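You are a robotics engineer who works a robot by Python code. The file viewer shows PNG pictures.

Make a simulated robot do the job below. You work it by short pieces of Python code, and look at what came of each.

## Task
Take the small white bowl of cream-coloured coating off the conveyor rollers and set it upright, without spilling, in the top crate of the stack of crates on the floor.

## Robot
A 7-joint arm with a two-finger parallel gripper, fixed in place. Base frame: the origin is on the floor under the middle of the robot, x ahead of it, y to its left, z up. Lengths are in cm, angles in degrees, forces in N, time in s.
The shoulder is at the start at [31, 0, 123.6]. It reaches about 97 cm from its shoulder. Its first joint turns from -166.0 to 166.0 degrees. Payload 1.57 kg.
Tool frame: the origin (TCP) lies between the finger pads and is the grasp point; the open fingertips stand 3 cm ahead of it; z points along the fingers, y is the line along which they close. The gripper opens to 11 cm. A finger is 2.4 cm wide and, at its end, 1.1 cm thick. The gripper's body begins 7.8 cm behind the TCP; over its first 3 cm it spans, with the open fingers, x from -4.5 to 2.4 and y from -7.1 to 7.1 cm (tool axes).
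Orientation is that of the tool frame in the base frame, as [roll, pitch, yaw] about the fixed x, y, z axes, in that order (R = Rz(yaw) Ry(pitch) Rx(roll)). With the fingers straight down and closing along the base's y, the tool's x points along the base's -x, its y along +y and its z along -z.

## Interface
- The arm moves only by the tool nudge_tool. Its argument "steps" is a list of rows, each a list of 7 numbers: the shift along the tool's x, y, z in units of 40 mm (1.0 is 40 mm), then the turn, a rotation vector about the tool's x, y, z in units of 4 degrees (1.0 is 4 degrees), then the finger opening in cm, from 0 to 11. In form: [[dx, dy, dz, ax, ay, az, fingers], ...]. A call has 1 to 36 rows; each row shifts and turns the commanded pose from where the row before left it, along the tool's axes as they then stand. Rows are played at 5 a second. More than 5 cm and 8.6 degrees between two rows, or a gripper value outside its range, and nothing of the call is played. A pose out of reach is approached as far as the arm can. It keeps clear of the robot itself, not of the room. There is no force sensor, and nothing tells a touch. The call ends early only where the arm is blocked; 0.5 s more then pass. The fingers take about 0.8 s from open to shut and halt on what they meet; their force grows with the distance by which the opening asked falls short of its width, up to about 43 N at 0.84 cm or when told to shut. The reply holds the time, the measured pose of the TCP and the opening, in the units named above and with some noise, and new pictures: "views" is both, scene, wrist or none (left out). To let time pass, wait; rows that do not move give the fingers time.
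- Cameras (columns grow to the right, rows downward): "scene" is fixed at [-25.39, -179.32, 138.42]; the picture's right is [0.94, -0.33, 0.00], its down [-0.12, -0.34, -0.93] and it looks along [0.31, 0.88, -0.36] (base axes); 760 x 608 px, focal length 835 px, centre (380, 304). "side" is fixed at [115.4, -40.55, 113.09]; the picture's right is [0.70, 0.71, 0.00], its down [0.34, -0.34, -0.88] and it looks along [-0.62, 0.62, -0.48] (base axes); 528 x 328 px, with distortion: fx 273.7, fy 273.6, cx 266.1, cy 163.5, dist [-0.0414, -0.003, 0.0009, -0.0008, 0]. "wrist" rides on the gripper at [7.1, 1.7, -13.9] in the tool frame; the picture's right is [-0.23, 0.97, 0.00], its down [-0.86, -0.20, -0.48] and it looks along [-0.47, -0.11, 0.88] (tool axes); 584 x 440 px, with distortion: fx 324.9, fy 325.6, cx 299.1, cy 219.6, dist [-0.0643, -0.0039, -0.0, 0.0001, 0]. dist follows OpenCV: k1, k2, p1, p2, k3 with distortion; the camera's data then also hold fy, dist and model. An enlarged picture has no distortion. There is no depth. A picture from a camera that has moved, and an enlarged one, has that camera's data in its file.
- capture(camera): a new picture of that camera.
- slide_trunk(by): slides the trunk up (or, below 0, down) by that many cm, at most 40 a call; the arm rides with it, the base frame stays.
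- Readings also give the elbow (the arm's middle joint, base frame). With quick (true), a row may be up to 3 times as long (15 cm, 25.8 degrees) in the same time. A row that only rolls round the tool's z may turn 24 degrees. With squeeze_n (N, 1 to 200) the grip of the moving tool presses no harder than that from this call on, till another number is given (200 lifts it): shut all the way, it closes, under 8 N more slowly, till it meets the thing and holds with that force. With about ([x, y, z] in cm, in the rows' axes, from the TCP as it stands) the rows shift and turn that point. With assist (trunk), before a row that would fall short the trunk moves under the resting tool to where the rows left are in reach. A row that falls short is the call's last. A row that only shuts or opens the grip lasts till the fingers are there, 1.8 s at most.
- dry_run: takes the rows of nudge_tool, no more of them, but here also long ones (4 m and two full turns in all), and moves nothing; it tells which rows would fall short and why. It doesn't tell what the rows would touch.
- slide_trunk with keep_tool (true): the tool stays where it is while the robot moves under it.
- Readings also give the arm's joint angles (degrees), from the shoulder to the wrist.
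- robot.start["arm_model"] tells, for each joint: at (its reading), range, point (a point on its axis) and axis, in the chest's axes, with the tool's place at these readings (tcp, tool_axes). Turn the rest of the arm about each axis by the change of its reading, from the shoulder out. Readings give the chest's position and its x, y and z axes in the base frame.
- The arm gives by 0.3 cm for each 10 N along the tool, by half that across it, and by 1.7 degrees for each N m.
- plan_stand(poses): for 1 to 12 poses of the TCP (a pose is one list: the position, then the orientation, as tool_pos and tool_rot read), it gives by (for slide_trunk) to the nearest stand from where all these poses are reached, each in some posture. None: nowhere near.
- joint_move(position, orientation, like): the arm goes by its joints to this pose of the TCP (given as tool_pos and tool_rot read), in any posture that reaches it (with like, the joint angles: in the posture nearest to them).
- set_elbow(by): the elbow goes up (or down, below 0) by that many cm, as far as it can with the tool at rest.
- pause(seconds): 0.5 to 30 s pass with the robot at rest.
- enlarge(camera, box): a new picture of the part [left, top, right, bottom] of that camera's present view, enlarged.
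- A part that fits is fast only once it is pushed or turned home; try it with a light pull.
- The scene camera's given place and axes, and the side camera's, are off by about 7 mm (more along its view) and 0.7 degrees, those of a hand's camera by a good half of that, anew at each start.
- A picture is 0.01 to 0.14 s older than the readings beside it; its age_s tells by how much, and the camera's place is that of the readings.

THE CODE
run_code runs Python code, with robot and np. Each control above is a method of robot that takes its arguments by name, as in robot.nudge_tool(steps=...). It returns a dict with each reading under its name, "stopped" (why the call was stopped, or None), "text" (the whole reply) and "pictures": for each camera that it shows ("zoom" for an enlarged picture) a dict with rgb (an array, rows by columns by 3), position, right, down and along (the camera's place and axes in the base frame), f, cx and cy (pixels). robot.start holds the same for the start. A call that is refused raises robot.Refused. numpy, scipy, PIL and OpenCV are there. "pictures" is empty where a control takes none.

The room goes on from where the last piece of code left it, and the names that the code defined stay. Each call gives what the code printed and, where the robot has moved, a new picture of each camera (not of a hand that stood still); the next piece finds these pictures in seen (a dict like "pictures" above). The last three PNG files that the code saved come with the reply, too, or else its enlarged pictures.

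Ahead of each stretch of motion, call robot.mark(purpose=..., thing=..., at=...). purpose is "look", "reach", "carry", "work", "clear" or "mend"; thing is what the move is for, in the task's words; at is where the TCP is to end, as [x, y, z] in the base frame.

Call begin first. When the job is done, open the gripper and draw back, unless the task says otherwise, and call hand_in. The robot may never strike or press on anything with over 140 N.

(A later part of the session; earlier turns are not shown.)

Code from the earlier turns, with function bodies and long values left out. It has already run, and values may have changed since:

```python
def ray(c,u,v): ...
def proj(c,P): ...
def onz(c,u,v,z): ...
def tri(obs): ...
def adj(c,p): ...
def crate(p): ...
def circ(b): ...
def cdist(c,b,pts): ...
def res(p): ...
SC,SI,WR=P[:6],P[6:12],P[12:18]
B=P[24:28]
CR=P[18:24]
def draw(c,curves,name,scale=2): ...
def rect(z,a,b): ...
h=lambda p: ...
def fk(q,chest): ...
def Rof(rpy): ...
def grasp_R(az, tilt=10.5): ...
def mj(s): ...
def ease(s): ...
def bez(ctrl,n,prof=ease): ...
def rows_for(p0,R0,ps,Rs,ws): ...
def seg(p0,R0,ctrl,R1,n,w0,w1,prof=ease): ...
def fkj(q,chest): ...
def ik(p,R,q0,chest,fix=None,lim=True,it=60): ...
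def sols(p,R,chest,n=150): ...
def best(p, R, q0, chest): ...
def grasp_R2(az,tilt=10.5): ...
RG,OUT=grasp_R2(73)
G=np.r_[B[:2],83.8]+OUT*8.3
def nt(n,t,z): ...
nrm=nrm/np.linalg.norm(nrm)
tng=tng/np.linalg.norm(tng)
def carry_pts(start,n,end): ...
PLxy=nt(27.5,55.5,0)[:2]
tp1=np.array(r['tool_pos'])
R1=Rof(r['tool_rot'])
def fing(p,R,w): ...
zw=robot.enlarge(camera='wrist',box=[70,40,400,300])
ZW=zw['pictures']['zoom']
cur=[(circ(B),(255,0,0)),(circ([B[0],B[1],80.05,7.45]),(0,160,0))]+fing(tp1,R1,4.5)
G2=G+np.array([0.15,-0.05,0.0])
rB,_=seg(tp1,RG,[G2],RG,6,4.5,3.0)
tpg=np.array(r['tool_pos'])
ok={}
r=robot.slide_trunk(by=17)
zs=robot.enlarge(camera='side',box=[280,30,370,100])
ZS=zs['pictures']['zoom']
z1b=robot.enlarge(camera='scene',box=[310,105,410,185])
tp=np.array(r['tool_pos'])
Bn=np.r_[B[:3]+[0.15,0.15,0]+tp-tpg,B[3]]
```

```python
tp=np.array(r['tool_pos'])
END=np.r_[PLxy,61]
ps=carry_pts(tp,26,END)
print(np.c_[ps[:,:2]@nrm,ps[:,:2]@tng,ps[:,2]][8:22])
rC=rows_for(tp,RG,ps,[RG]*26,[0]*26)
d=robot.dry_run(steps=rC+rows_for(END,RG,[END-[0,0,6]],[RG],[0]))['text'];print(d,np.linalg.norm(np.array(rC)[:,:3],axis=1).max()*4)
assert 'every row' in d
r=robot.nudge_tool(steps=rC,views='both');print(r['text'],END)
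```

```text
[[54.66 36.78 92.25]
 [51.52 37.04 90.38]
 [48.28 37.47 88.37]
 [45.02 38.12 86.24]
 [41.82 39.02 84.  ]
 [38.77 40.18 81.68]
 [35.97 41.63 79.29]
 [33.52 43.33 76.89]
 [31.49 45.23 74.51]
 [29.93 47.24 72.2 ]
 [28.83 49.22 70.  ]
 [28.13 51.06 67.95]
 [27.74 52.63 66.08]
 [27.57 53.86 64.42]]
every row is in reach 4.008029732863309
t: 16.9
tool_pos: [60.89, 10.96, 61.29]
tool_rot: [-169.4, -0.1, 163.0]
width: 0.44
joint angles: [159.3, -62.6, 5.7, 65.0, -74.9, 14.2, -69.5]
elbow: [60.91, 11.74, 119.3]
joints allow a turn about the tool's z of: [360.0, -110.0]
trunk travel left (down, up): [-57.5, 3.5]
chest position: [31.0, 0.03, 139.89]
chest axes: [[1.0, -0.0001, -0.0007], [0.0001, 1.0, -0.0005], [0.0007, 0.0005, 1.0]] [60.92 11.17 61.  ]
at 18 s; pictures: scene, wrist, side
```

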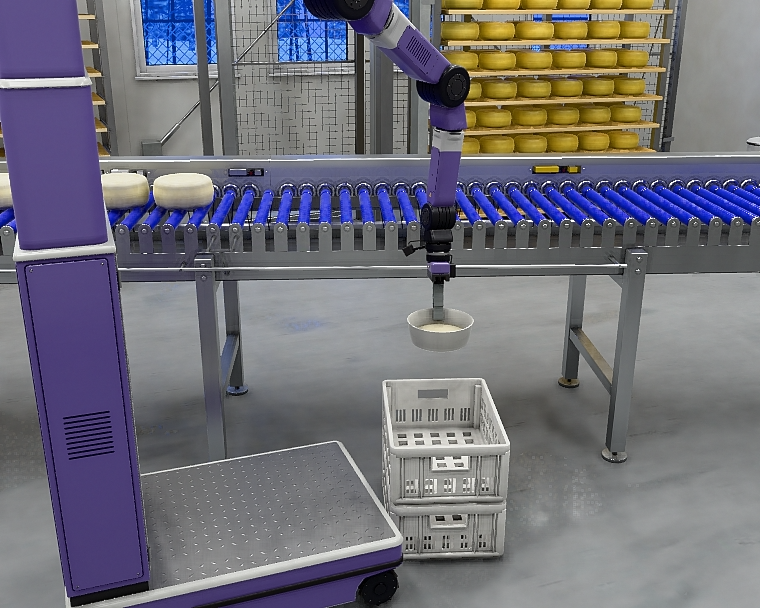

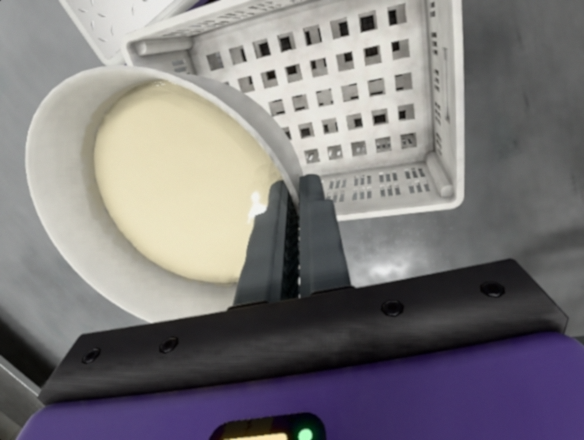

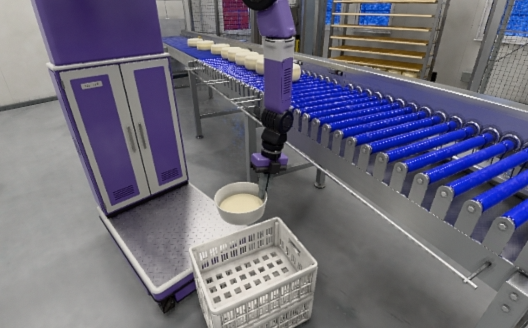

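```python
W2=seen['wrist'];tp=np.array(r['tool_pos'])
bc=B[:3]+[0.15,0.15,0]+tp-tpg
holes=np.array([[55.45,22.17,18.05],[60.04,20.68,18.05],[64.65,19.34,18.05],[54.2,18.08,18.05],[58.82,16.69,18.05],[63.41,15.29,18.05]])
cur=[(rect(CR[2],CR[3],CR[4]),(255,0,0)),(rect(18.05,13.9,18.8),(0,200,0)),(circ([bc[0],bc[1],18.05,8.5]),(0,0,255))]+[(circ([*hh,0.4]),(255,0,255)) for hh in holes]
draw(W2,cur,'a.png')
zr=robot.enlarge(camera='side',box=[180,90,360,250]);ZR=zr['pictures']['zoom']
rod=np.array([nt(43.9,t,67) for t in (20,110)])
draw(adj(ZR,SI),[(rod,(255,0,0)),(circ([*bc,8.5]),(255,0,0))],'b.png')
print(bc)
```

```text
[58.23  3.12 61.19]
at 18 s; pictures: a.png, b.png
```

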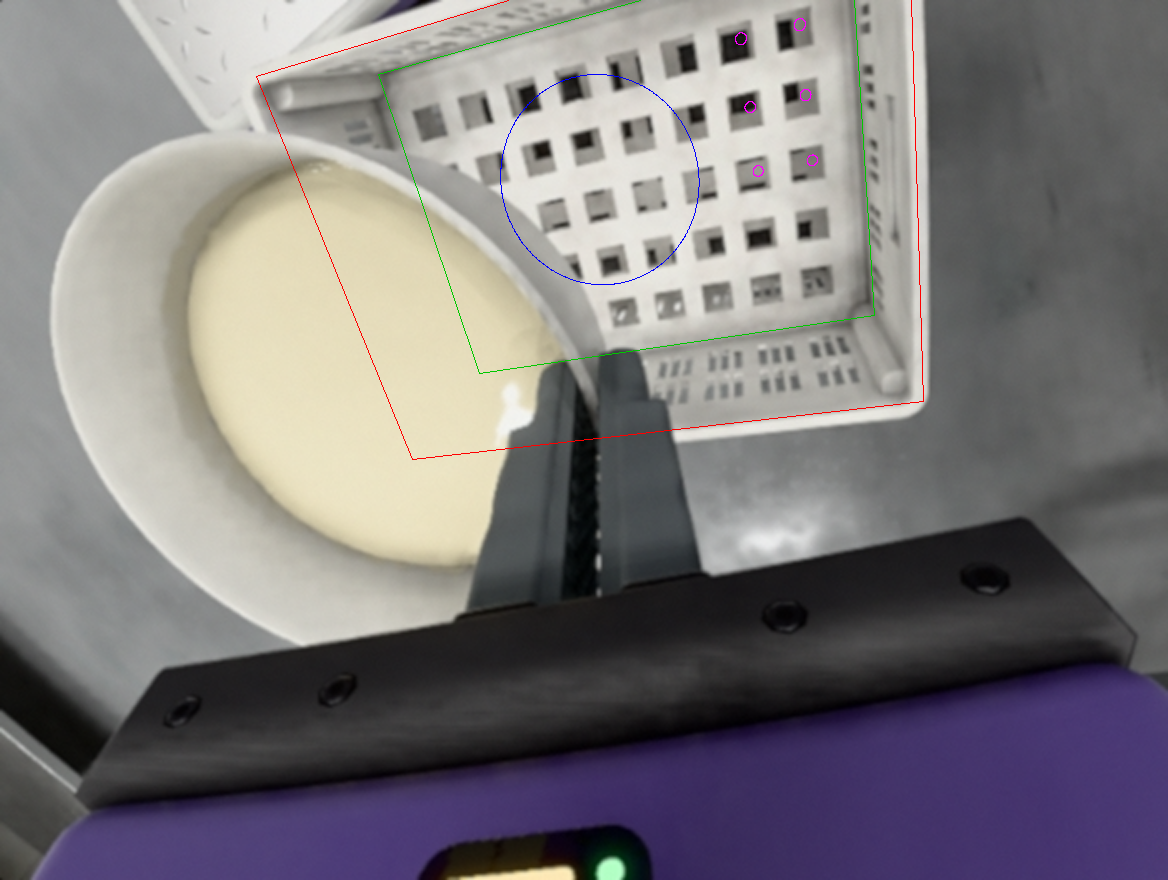

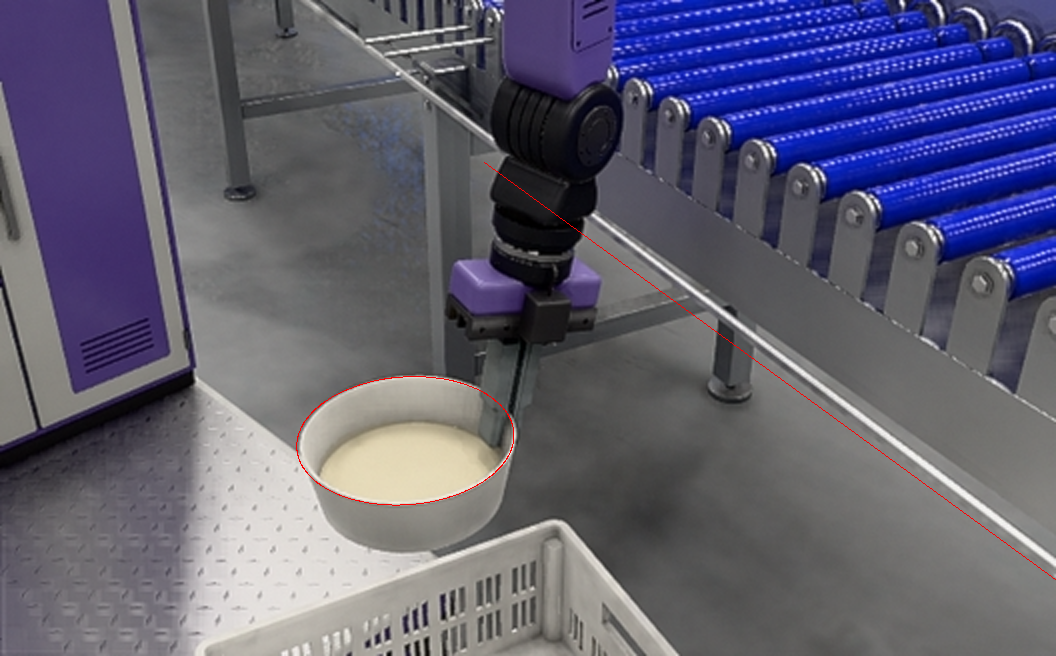

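```python
r=robot.slide_trunk(by=-32);print(r['text'])
tp=np.array(r['tool_pos']);bc=B[:3]+[0.15,0.15,0]+tp-tpg
W3=robot.capture(camera='wrist')['pictures']['wrist']
cur=[(rect(CR[2],CR[3],CR[4]),(255,0,0)),(rect(18.05,13.9,18.8),(0,200,0)),(circ([*bc,8.5]),(0,0,255))]+[(circ([*hh,0.4]),(255,0,255)) for hh in holes]
draw(W3,cur,'a.png')
zb2=robot.enlarge(camera='side',box=[185,205,325,303]);ZB2=zb2['pictures']['zoom']
zc2=robot.enlarge(camera='scene',box=[375,380,520,500]);ZC2=zc2['pictures']['zoom']
draw(adj(ZB2,SI),cur,'b.png');draw(adj(ZC2,SC),cur,'c.png')
```

```text
t: 22.1
tool_pos: [61.01, 11.09, 29.21]
tool_rot: [-169.4, -0.1, 163.0]
width: 0.44
joint angles: [158.9, -62.8, 5.3, 65.3, -74.1, 13.8, -69.6]
elbow: [60.92, 11.96, 87.09]
trunk travel left (down, up): [-25.5, 35.5]
chest position: [31.09, -0.04, 107.83]
chest axes: [[1.0, 0.0, -0.0007], [0.0, 1.0, -0.0006], [0.0007, 0.0006, 1.0]]
at 22 s; pictures: scene, wrist, side, a.png, b.png, c.png
```

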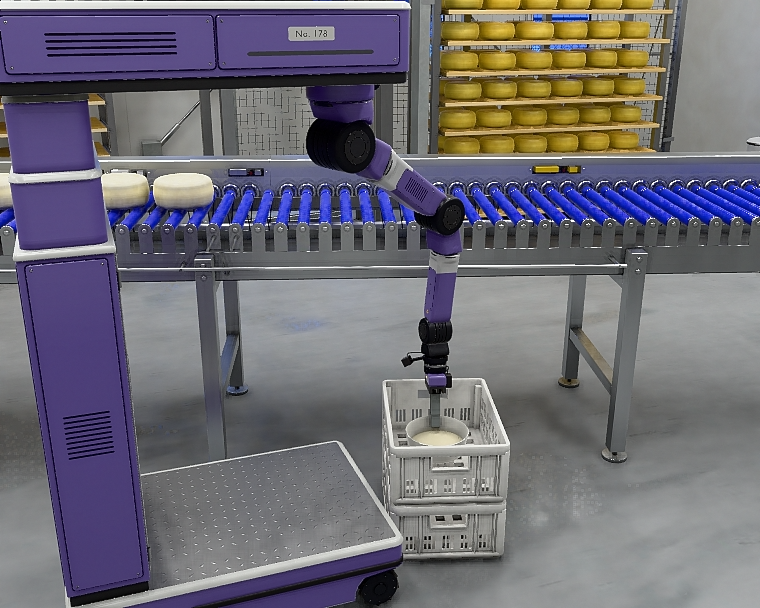

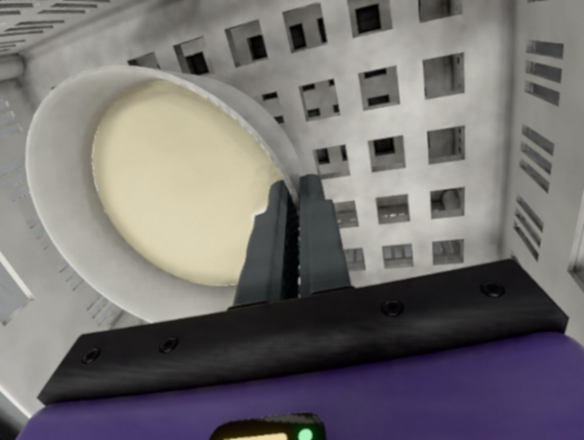

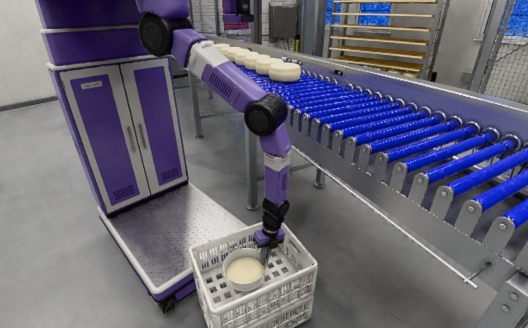

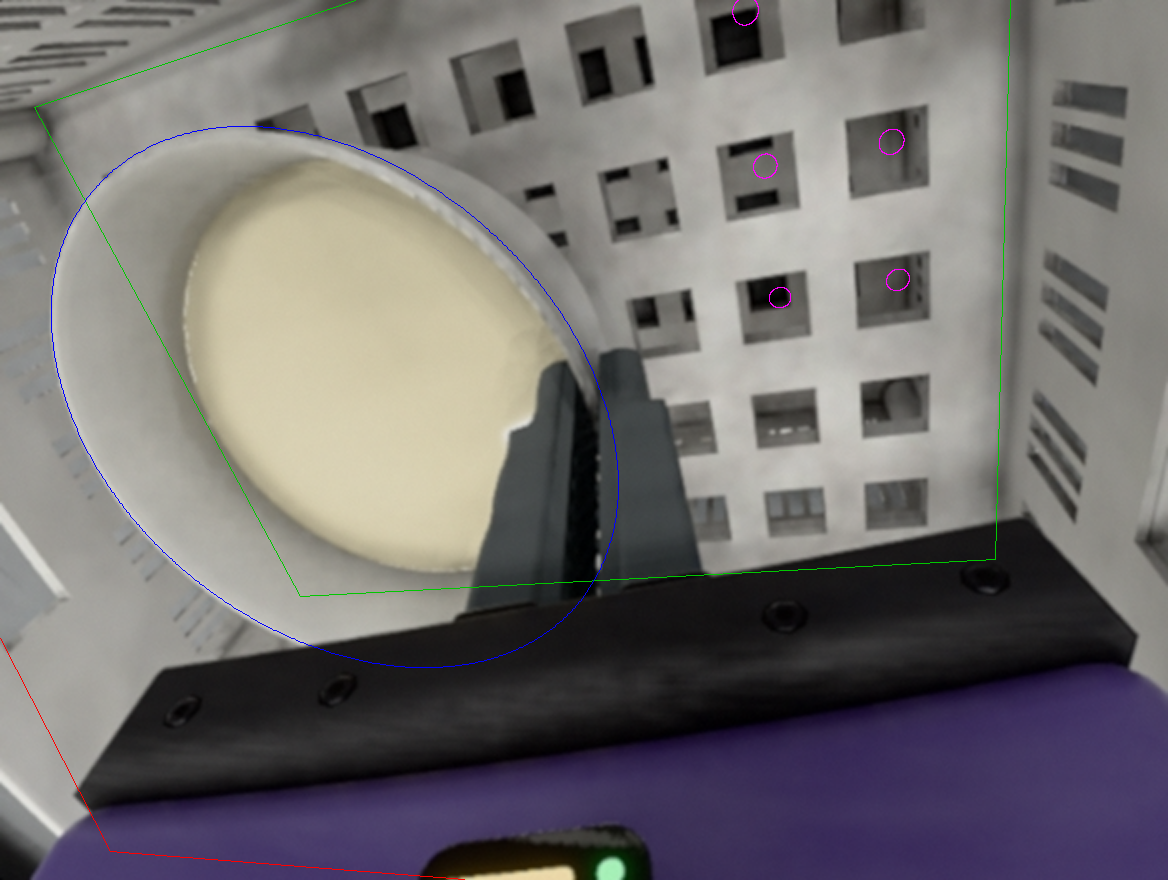

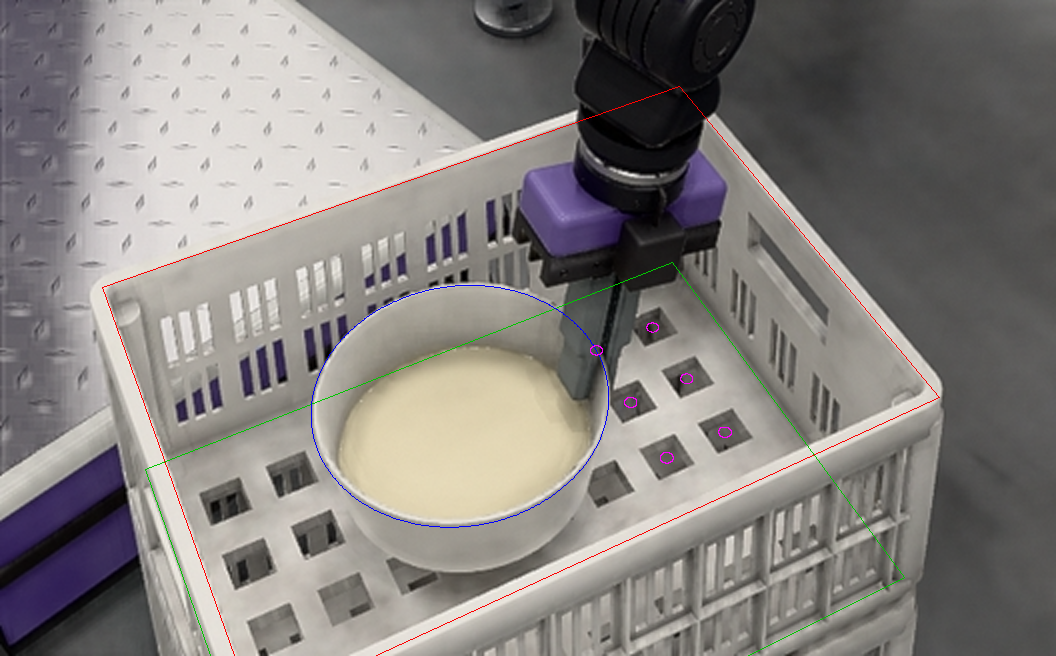

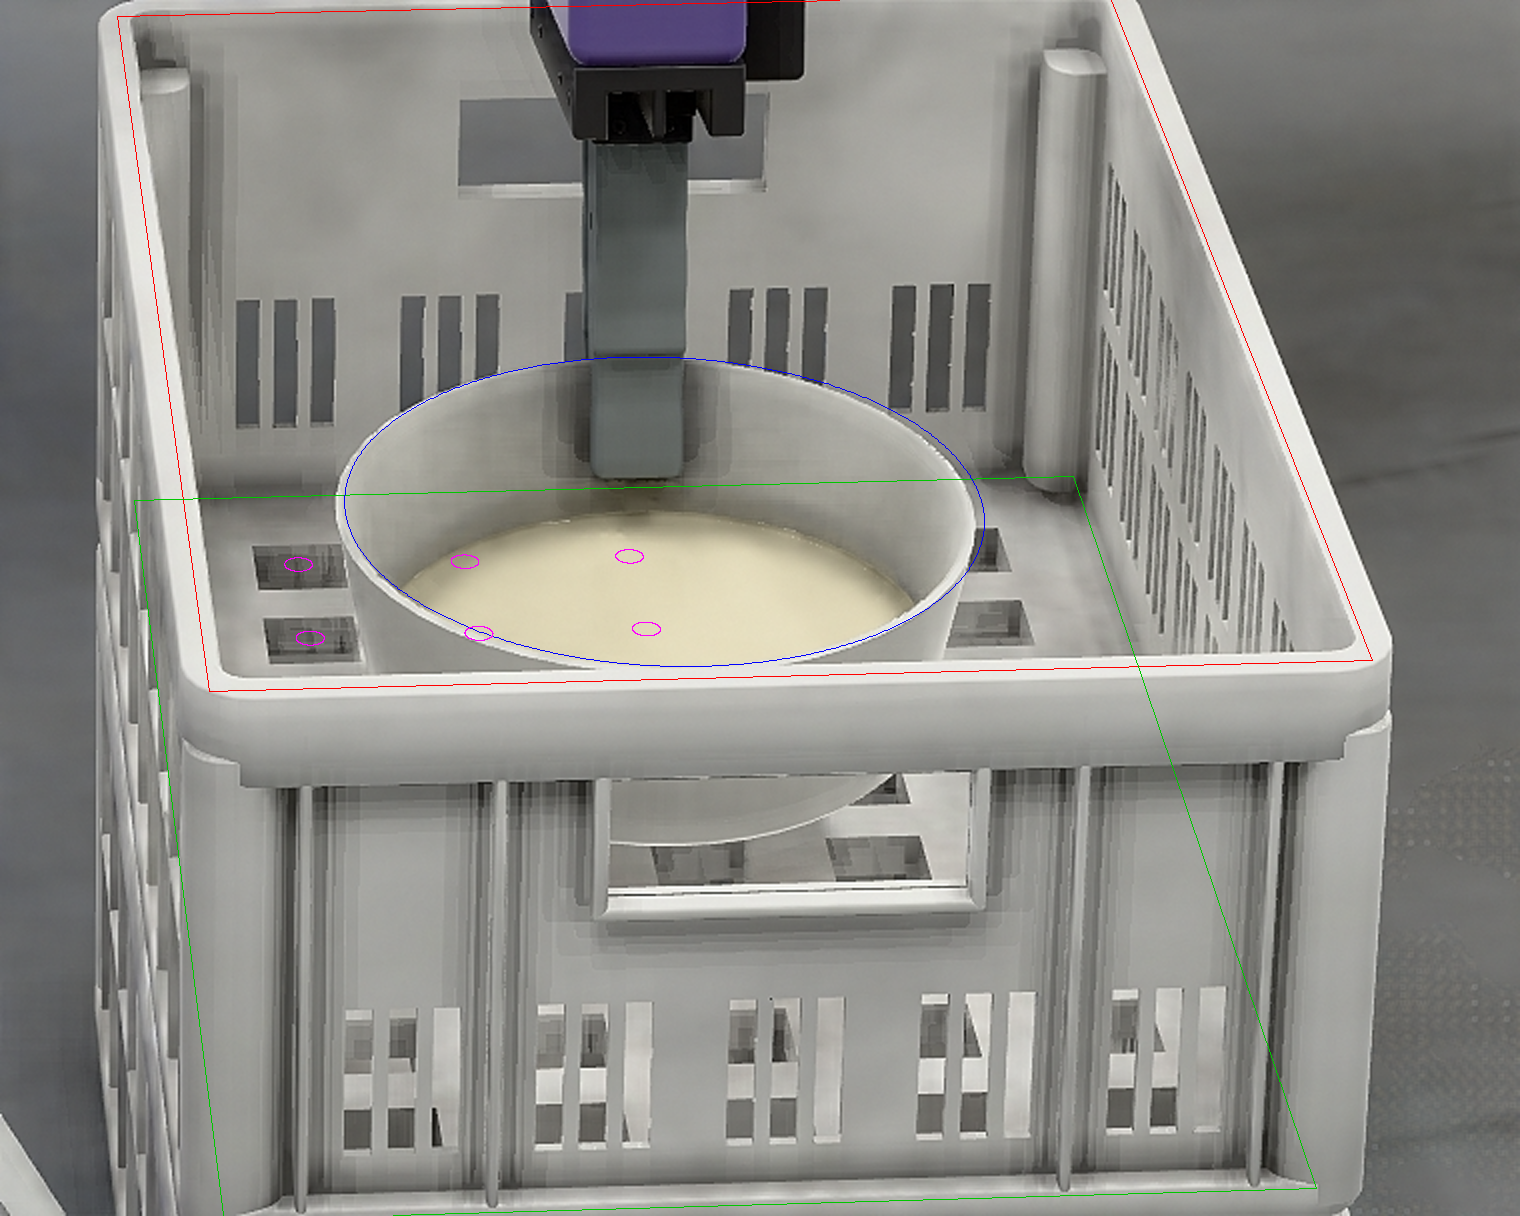

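```python
a=[(800,98),(806,163),(813,224),(817,282),(745,110),(753,175),(761,234),(767,289),(690,121),(679,56),(624,70)]
b=[(888,151),(893,290),(895,406),(896,503),(758,175),(774,307),(786,418),(796,511),(639,200),(610,56),(493,87)]
for z in (17.6,17.8,18,18.2,18.4):
    A=np.array([onz(W2,*h(p),z) for p in a]);Bq=np.array([onz(W3,*h(p),z) for p in b])
    sa=np.sqrt(((A-A.mean(0))**2).sum(1).mean());sb=np.sqrt(((Bq-Bq.mean(0))**2).sum(1).mean())
    print(z,round(sa/sb,4),(A-Bq).mean(0), np.linalg.norm(Bq[0]-Bq[3])/3)
# underside from the lifted scene picture
c=adj(z1b['pictures']['zoom'],SC)
print('rim near',proj(c,Bn[:3]-OUT*8.5))
for rr in (6.3,6.8,7.2):
    for dz in (5.9,6.1,6.3):
        print(rr,dz,proj(c,circ([Bn[0],Bn[1],Bn[2]-dz,rr]))[:,1].max().round(1),end=' | ')
    print()
```

```text
17.6 0.9878 [-0.27 -0.11 -0.  ] 4.935942349697414
17.8 0.9923 [-0.23 -0.11 -0.  ] 4.896470599599874
18 0.9968 [-0.2  -0.12  0.  ] 4.856998849502332
18.2 1.0014 [-0.16 -0.13  0.  ] 4.817527099404793
18.4 1.0061 [-0.12 -0.14  0.  ] 4.778055349307255
rim near [[388.31 290.7 ]]
6.3 5.9 440.8 | 6.3 6.1 446.2 | 6.3 6.3 451.5 | 
6.8 5.9 443.3 | 6.8 6.1 448.6 | 6.8 6.3 454.0 | 
7.2 5.9 445.3 | 7.2 6.1 450.7 | 7.2 6.3 456.0 |
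at 22 s; pictures: none, as the robot has not moved
```

```python
tp=np.array(r['tool_pos'])
rE,_=seg(tp,RG,[np.r_[tp[:2],24.1]],RG,8,0,0,mj)
print(robot.dry_run(steps=rE)['text'])
r=robot.nudge_tool(steps=rE,views='both');print(r['text'])
tp=np.array(r['tool_pos']);bc=B[:3]+[0.15,0.15,0]+tp-tpg
W4=r['pictures']['wrist']
zb3=robot.enlarge(camera='side',box=[205,230,295,300]);ZB3=zb3['pictures']['zoom']
zc3=robot.enlarge(camera='scene',box=[395,410,495,490]);ZC3=zc3['pictures']['zoom']
cur=[(circ([bc[0],bc[1],18.1+6.08,8.5]),(0,0,255)),(circ([bc[0],bc[1],18.1,6.3]),(255,0,0))]
draw(adj(ZB3,SI),cur,'b.png');draw(adj(ZC3,SC),cur,'c.png')
```

```text
every row is in reach
t: 24.2
tool_pos: [60.93, 10.84, 24.31]
tool_rot: [-168.8, -0.2, 163.0]
width: 0.44
joint angles: [162.5, -51.5, 11.6, 46.6, -63.4, 21.1, -89.7]
elbow: [57.09, 9.07, 81.22]
joints allow a turn about the tool's z of: [340.0, -80.0]
trunk travel left (down, up): [-25.5, 35.5]
chest position: [31.08, 0.03, 107.99]
chest axes: [[1.0, 0.0, -0.0006], [0.0, 1.0, -0.0005], [0.0006, 0.0005, 1.0]]
at 24 s; pictures: scene, wrist, side, b.png, c.png
```

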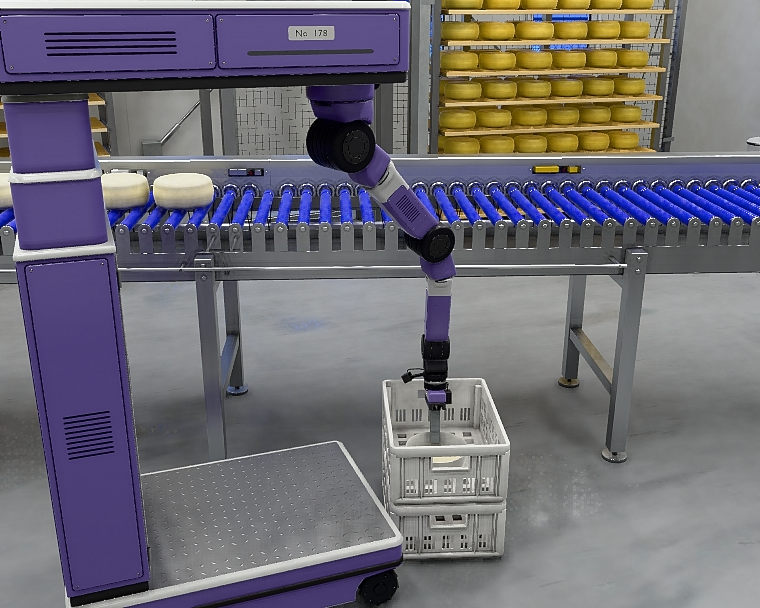

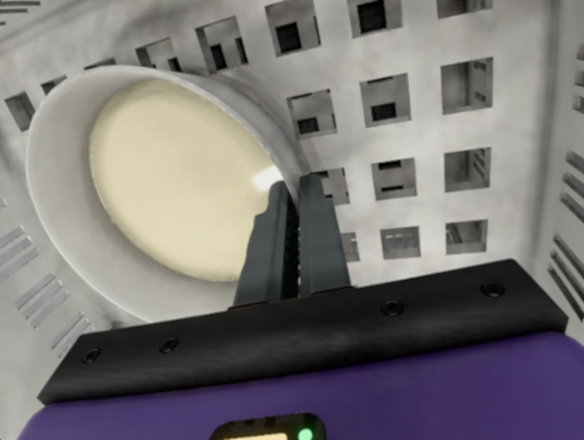

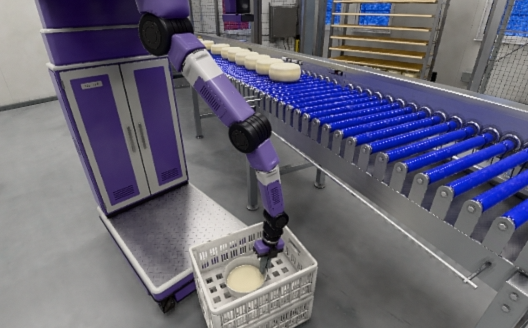

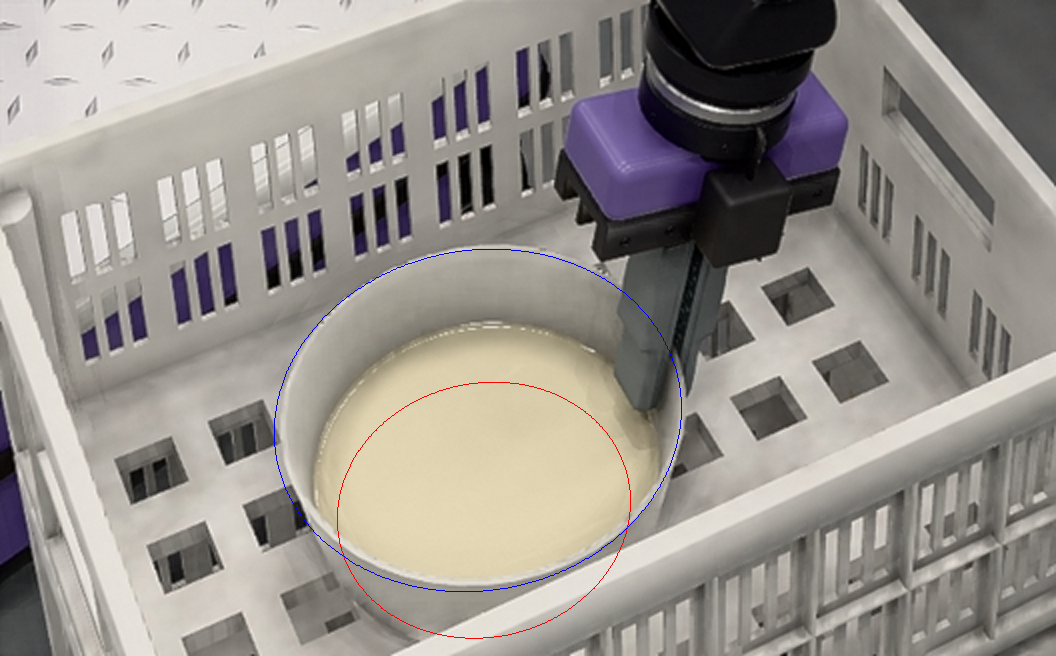

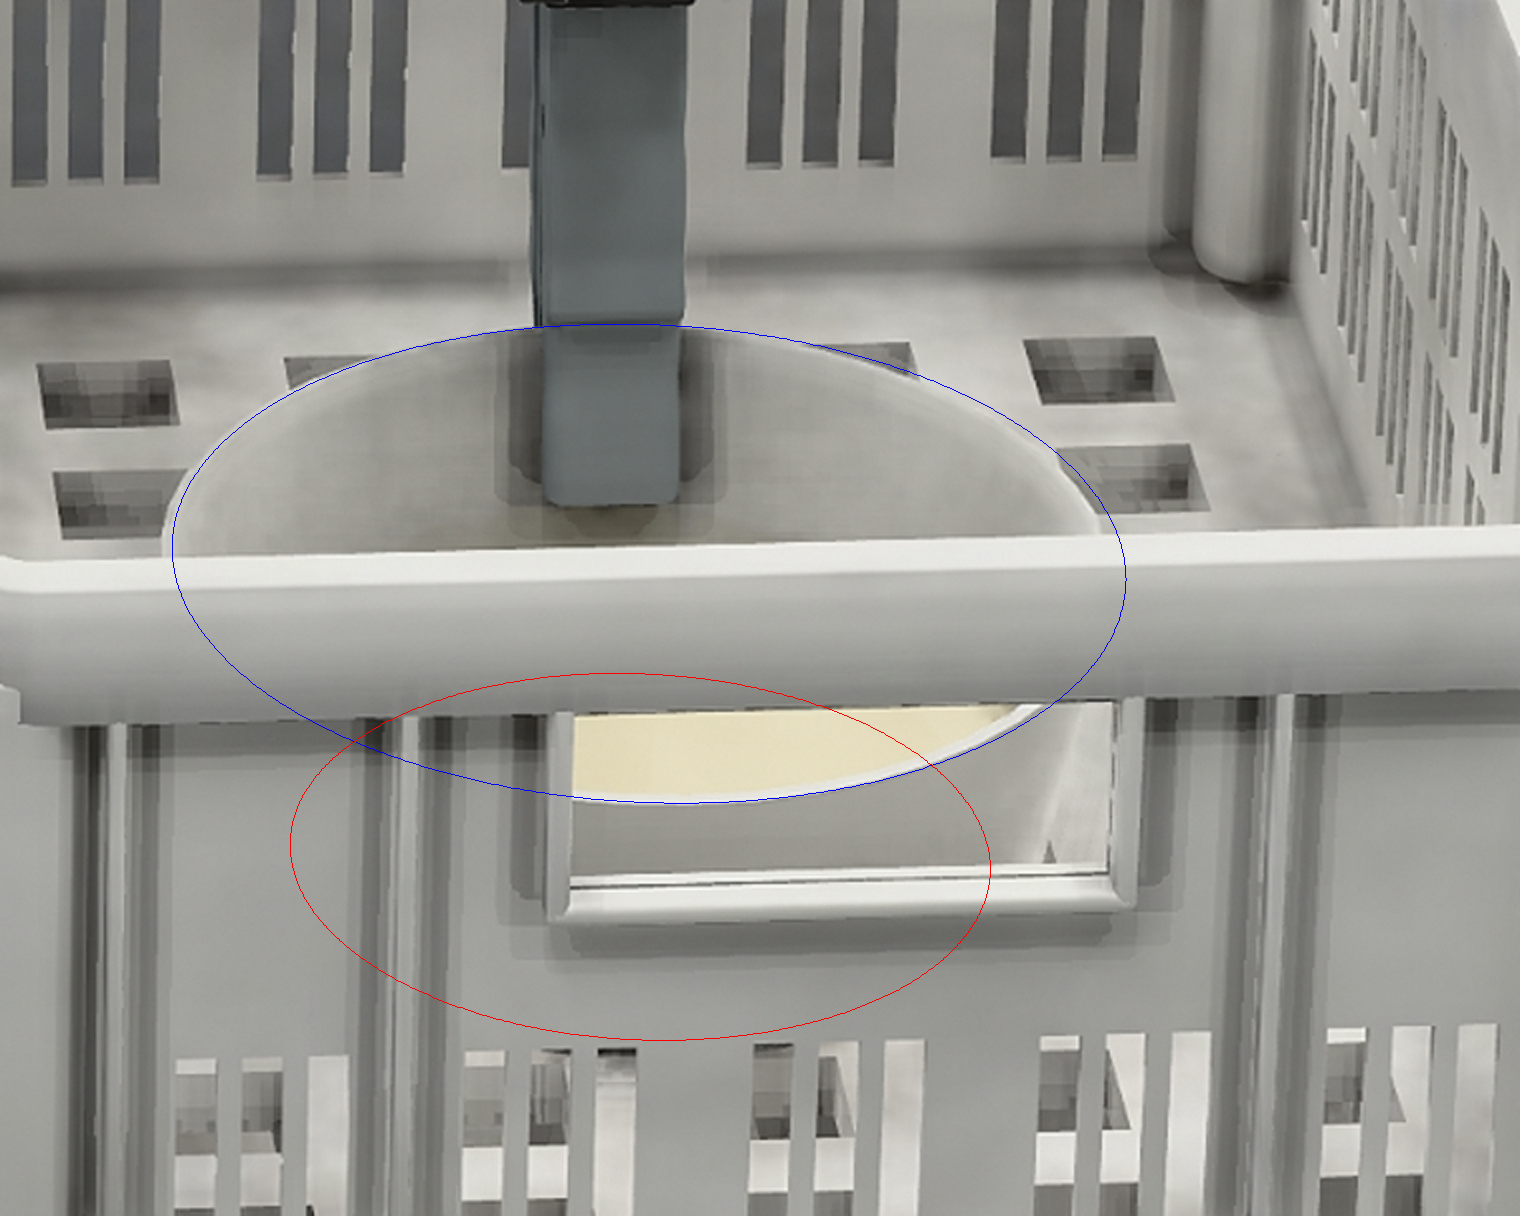

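```python
tp=np.array(r['tool_pos'])
UP=np.r_[tp[:2]+OUT[:2]*1.0-tng*3,43]
ps,s=bez([tp,tp-RG.apply([0,0,8]),tp-RG.apply([0,0,8])+[0,0,3],UP],10)
ws=[3.5 if p[2]<tp[2]+5 else 8 for p in ps]
rF=[[0,0,0,0,0,0,3.5]]+rows_for(tp,RG,ps,[RG]*10,ws)
d=robot.dry_run(steps=rF)['text'];print(d);print(ps)
assert 'every row' in d
robot.mark(purpose='clear',thing='small white bowl',at=[float(x) for x in UP])
r=robot.nudge_tool(steps=rF,views='both');print(r['text'])
zb4=robot.enlarge(camera='side',box=[180,200,330,320])
zc4=robot.enlarge(camera='scene',box=[350,350,540,570])
zd4=robot.enlarge(camera='scene',box=[90,150,450,300])
```

```text
every row is in reach
[[60.95 10.92 24.77]
 [61.02 11.15 26.11]
 [61.11 11.48 28.21]
 [61.12 11.83 30.86]
 [60.91 12.12 33.8 ]
 [60.38 12.31 36.71]
 [59.66 12.44 39.28]
 [58.98 12.54 41.29]
 [58.51 12.6  42.56]
 [58.34 12.62 43.  ]]
t: 27.5
tool_pos: [58.27, 12.76, 42.86]
tool_rot: [-169.6, 0.0, 163.0]
width: 8.03
joint angles: [133.4, -82.6, -13.8, 98.5, -54.9, -11.3, -62.1]
elbow: [57.37, 26.57, 99.55]
joints allow a turn about the tool's z of: [270.0, -200.0]
trunk travel left (down, up): [-25.5, 35.5]
chest position: [31.07, 0.07, 107.99]
chest axes: [[1.0, 0.0001, -0.0006], [-0.0001, 1.0, -0.0008], [0.0006, 0.0008, 1.0]]
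at 28 s; pictures: scene, wrist, side, 058_zoom.png, 059_zoom.png, 060_zoom.png
```

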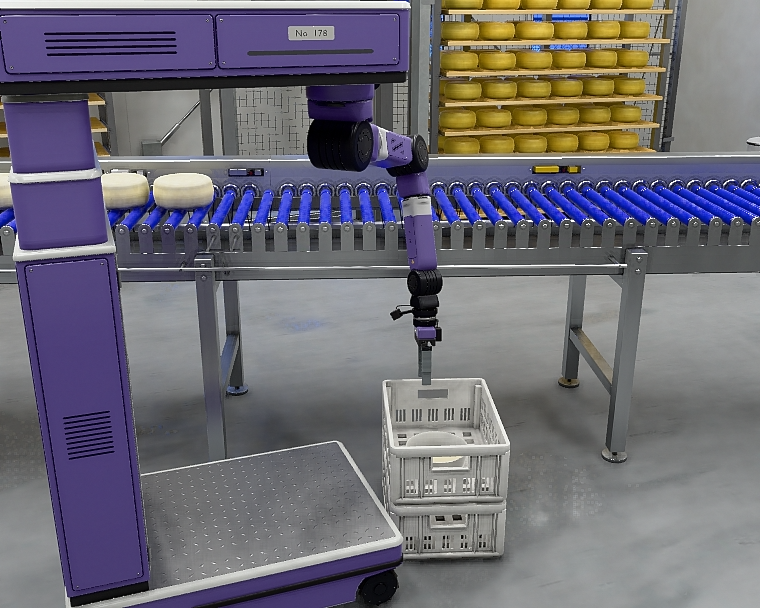

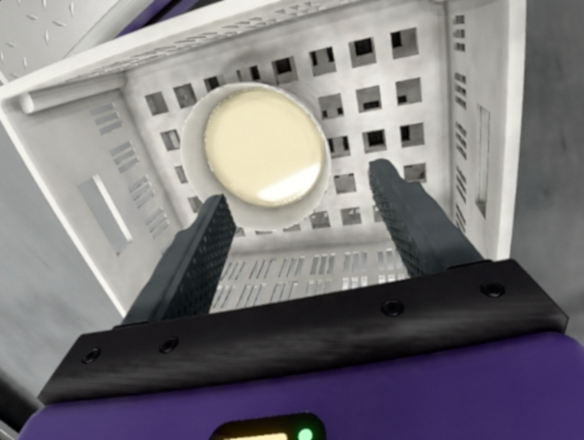

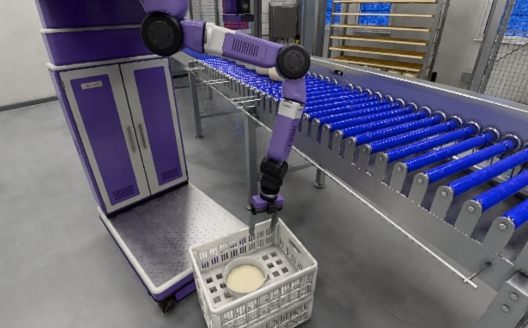

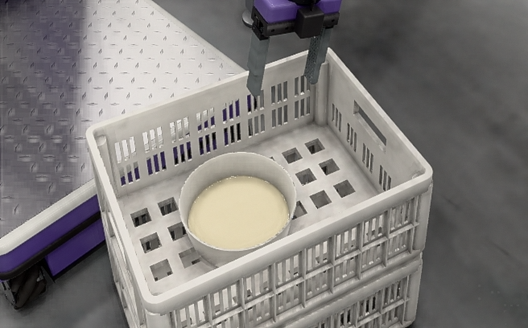

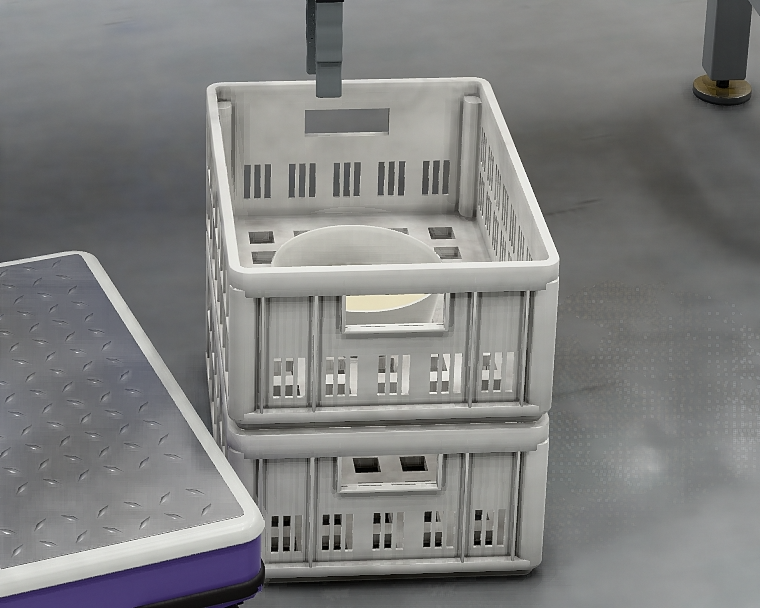

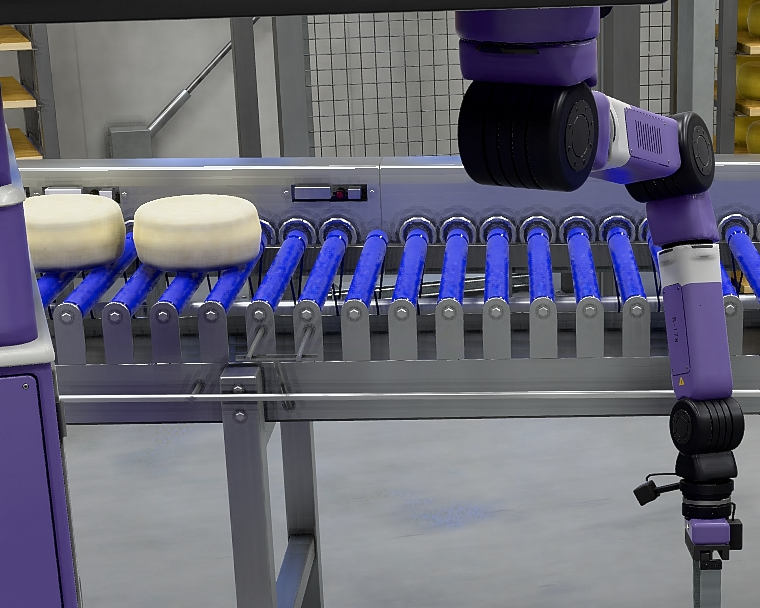

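Request:
hand_in()

```text
Handed in.
```

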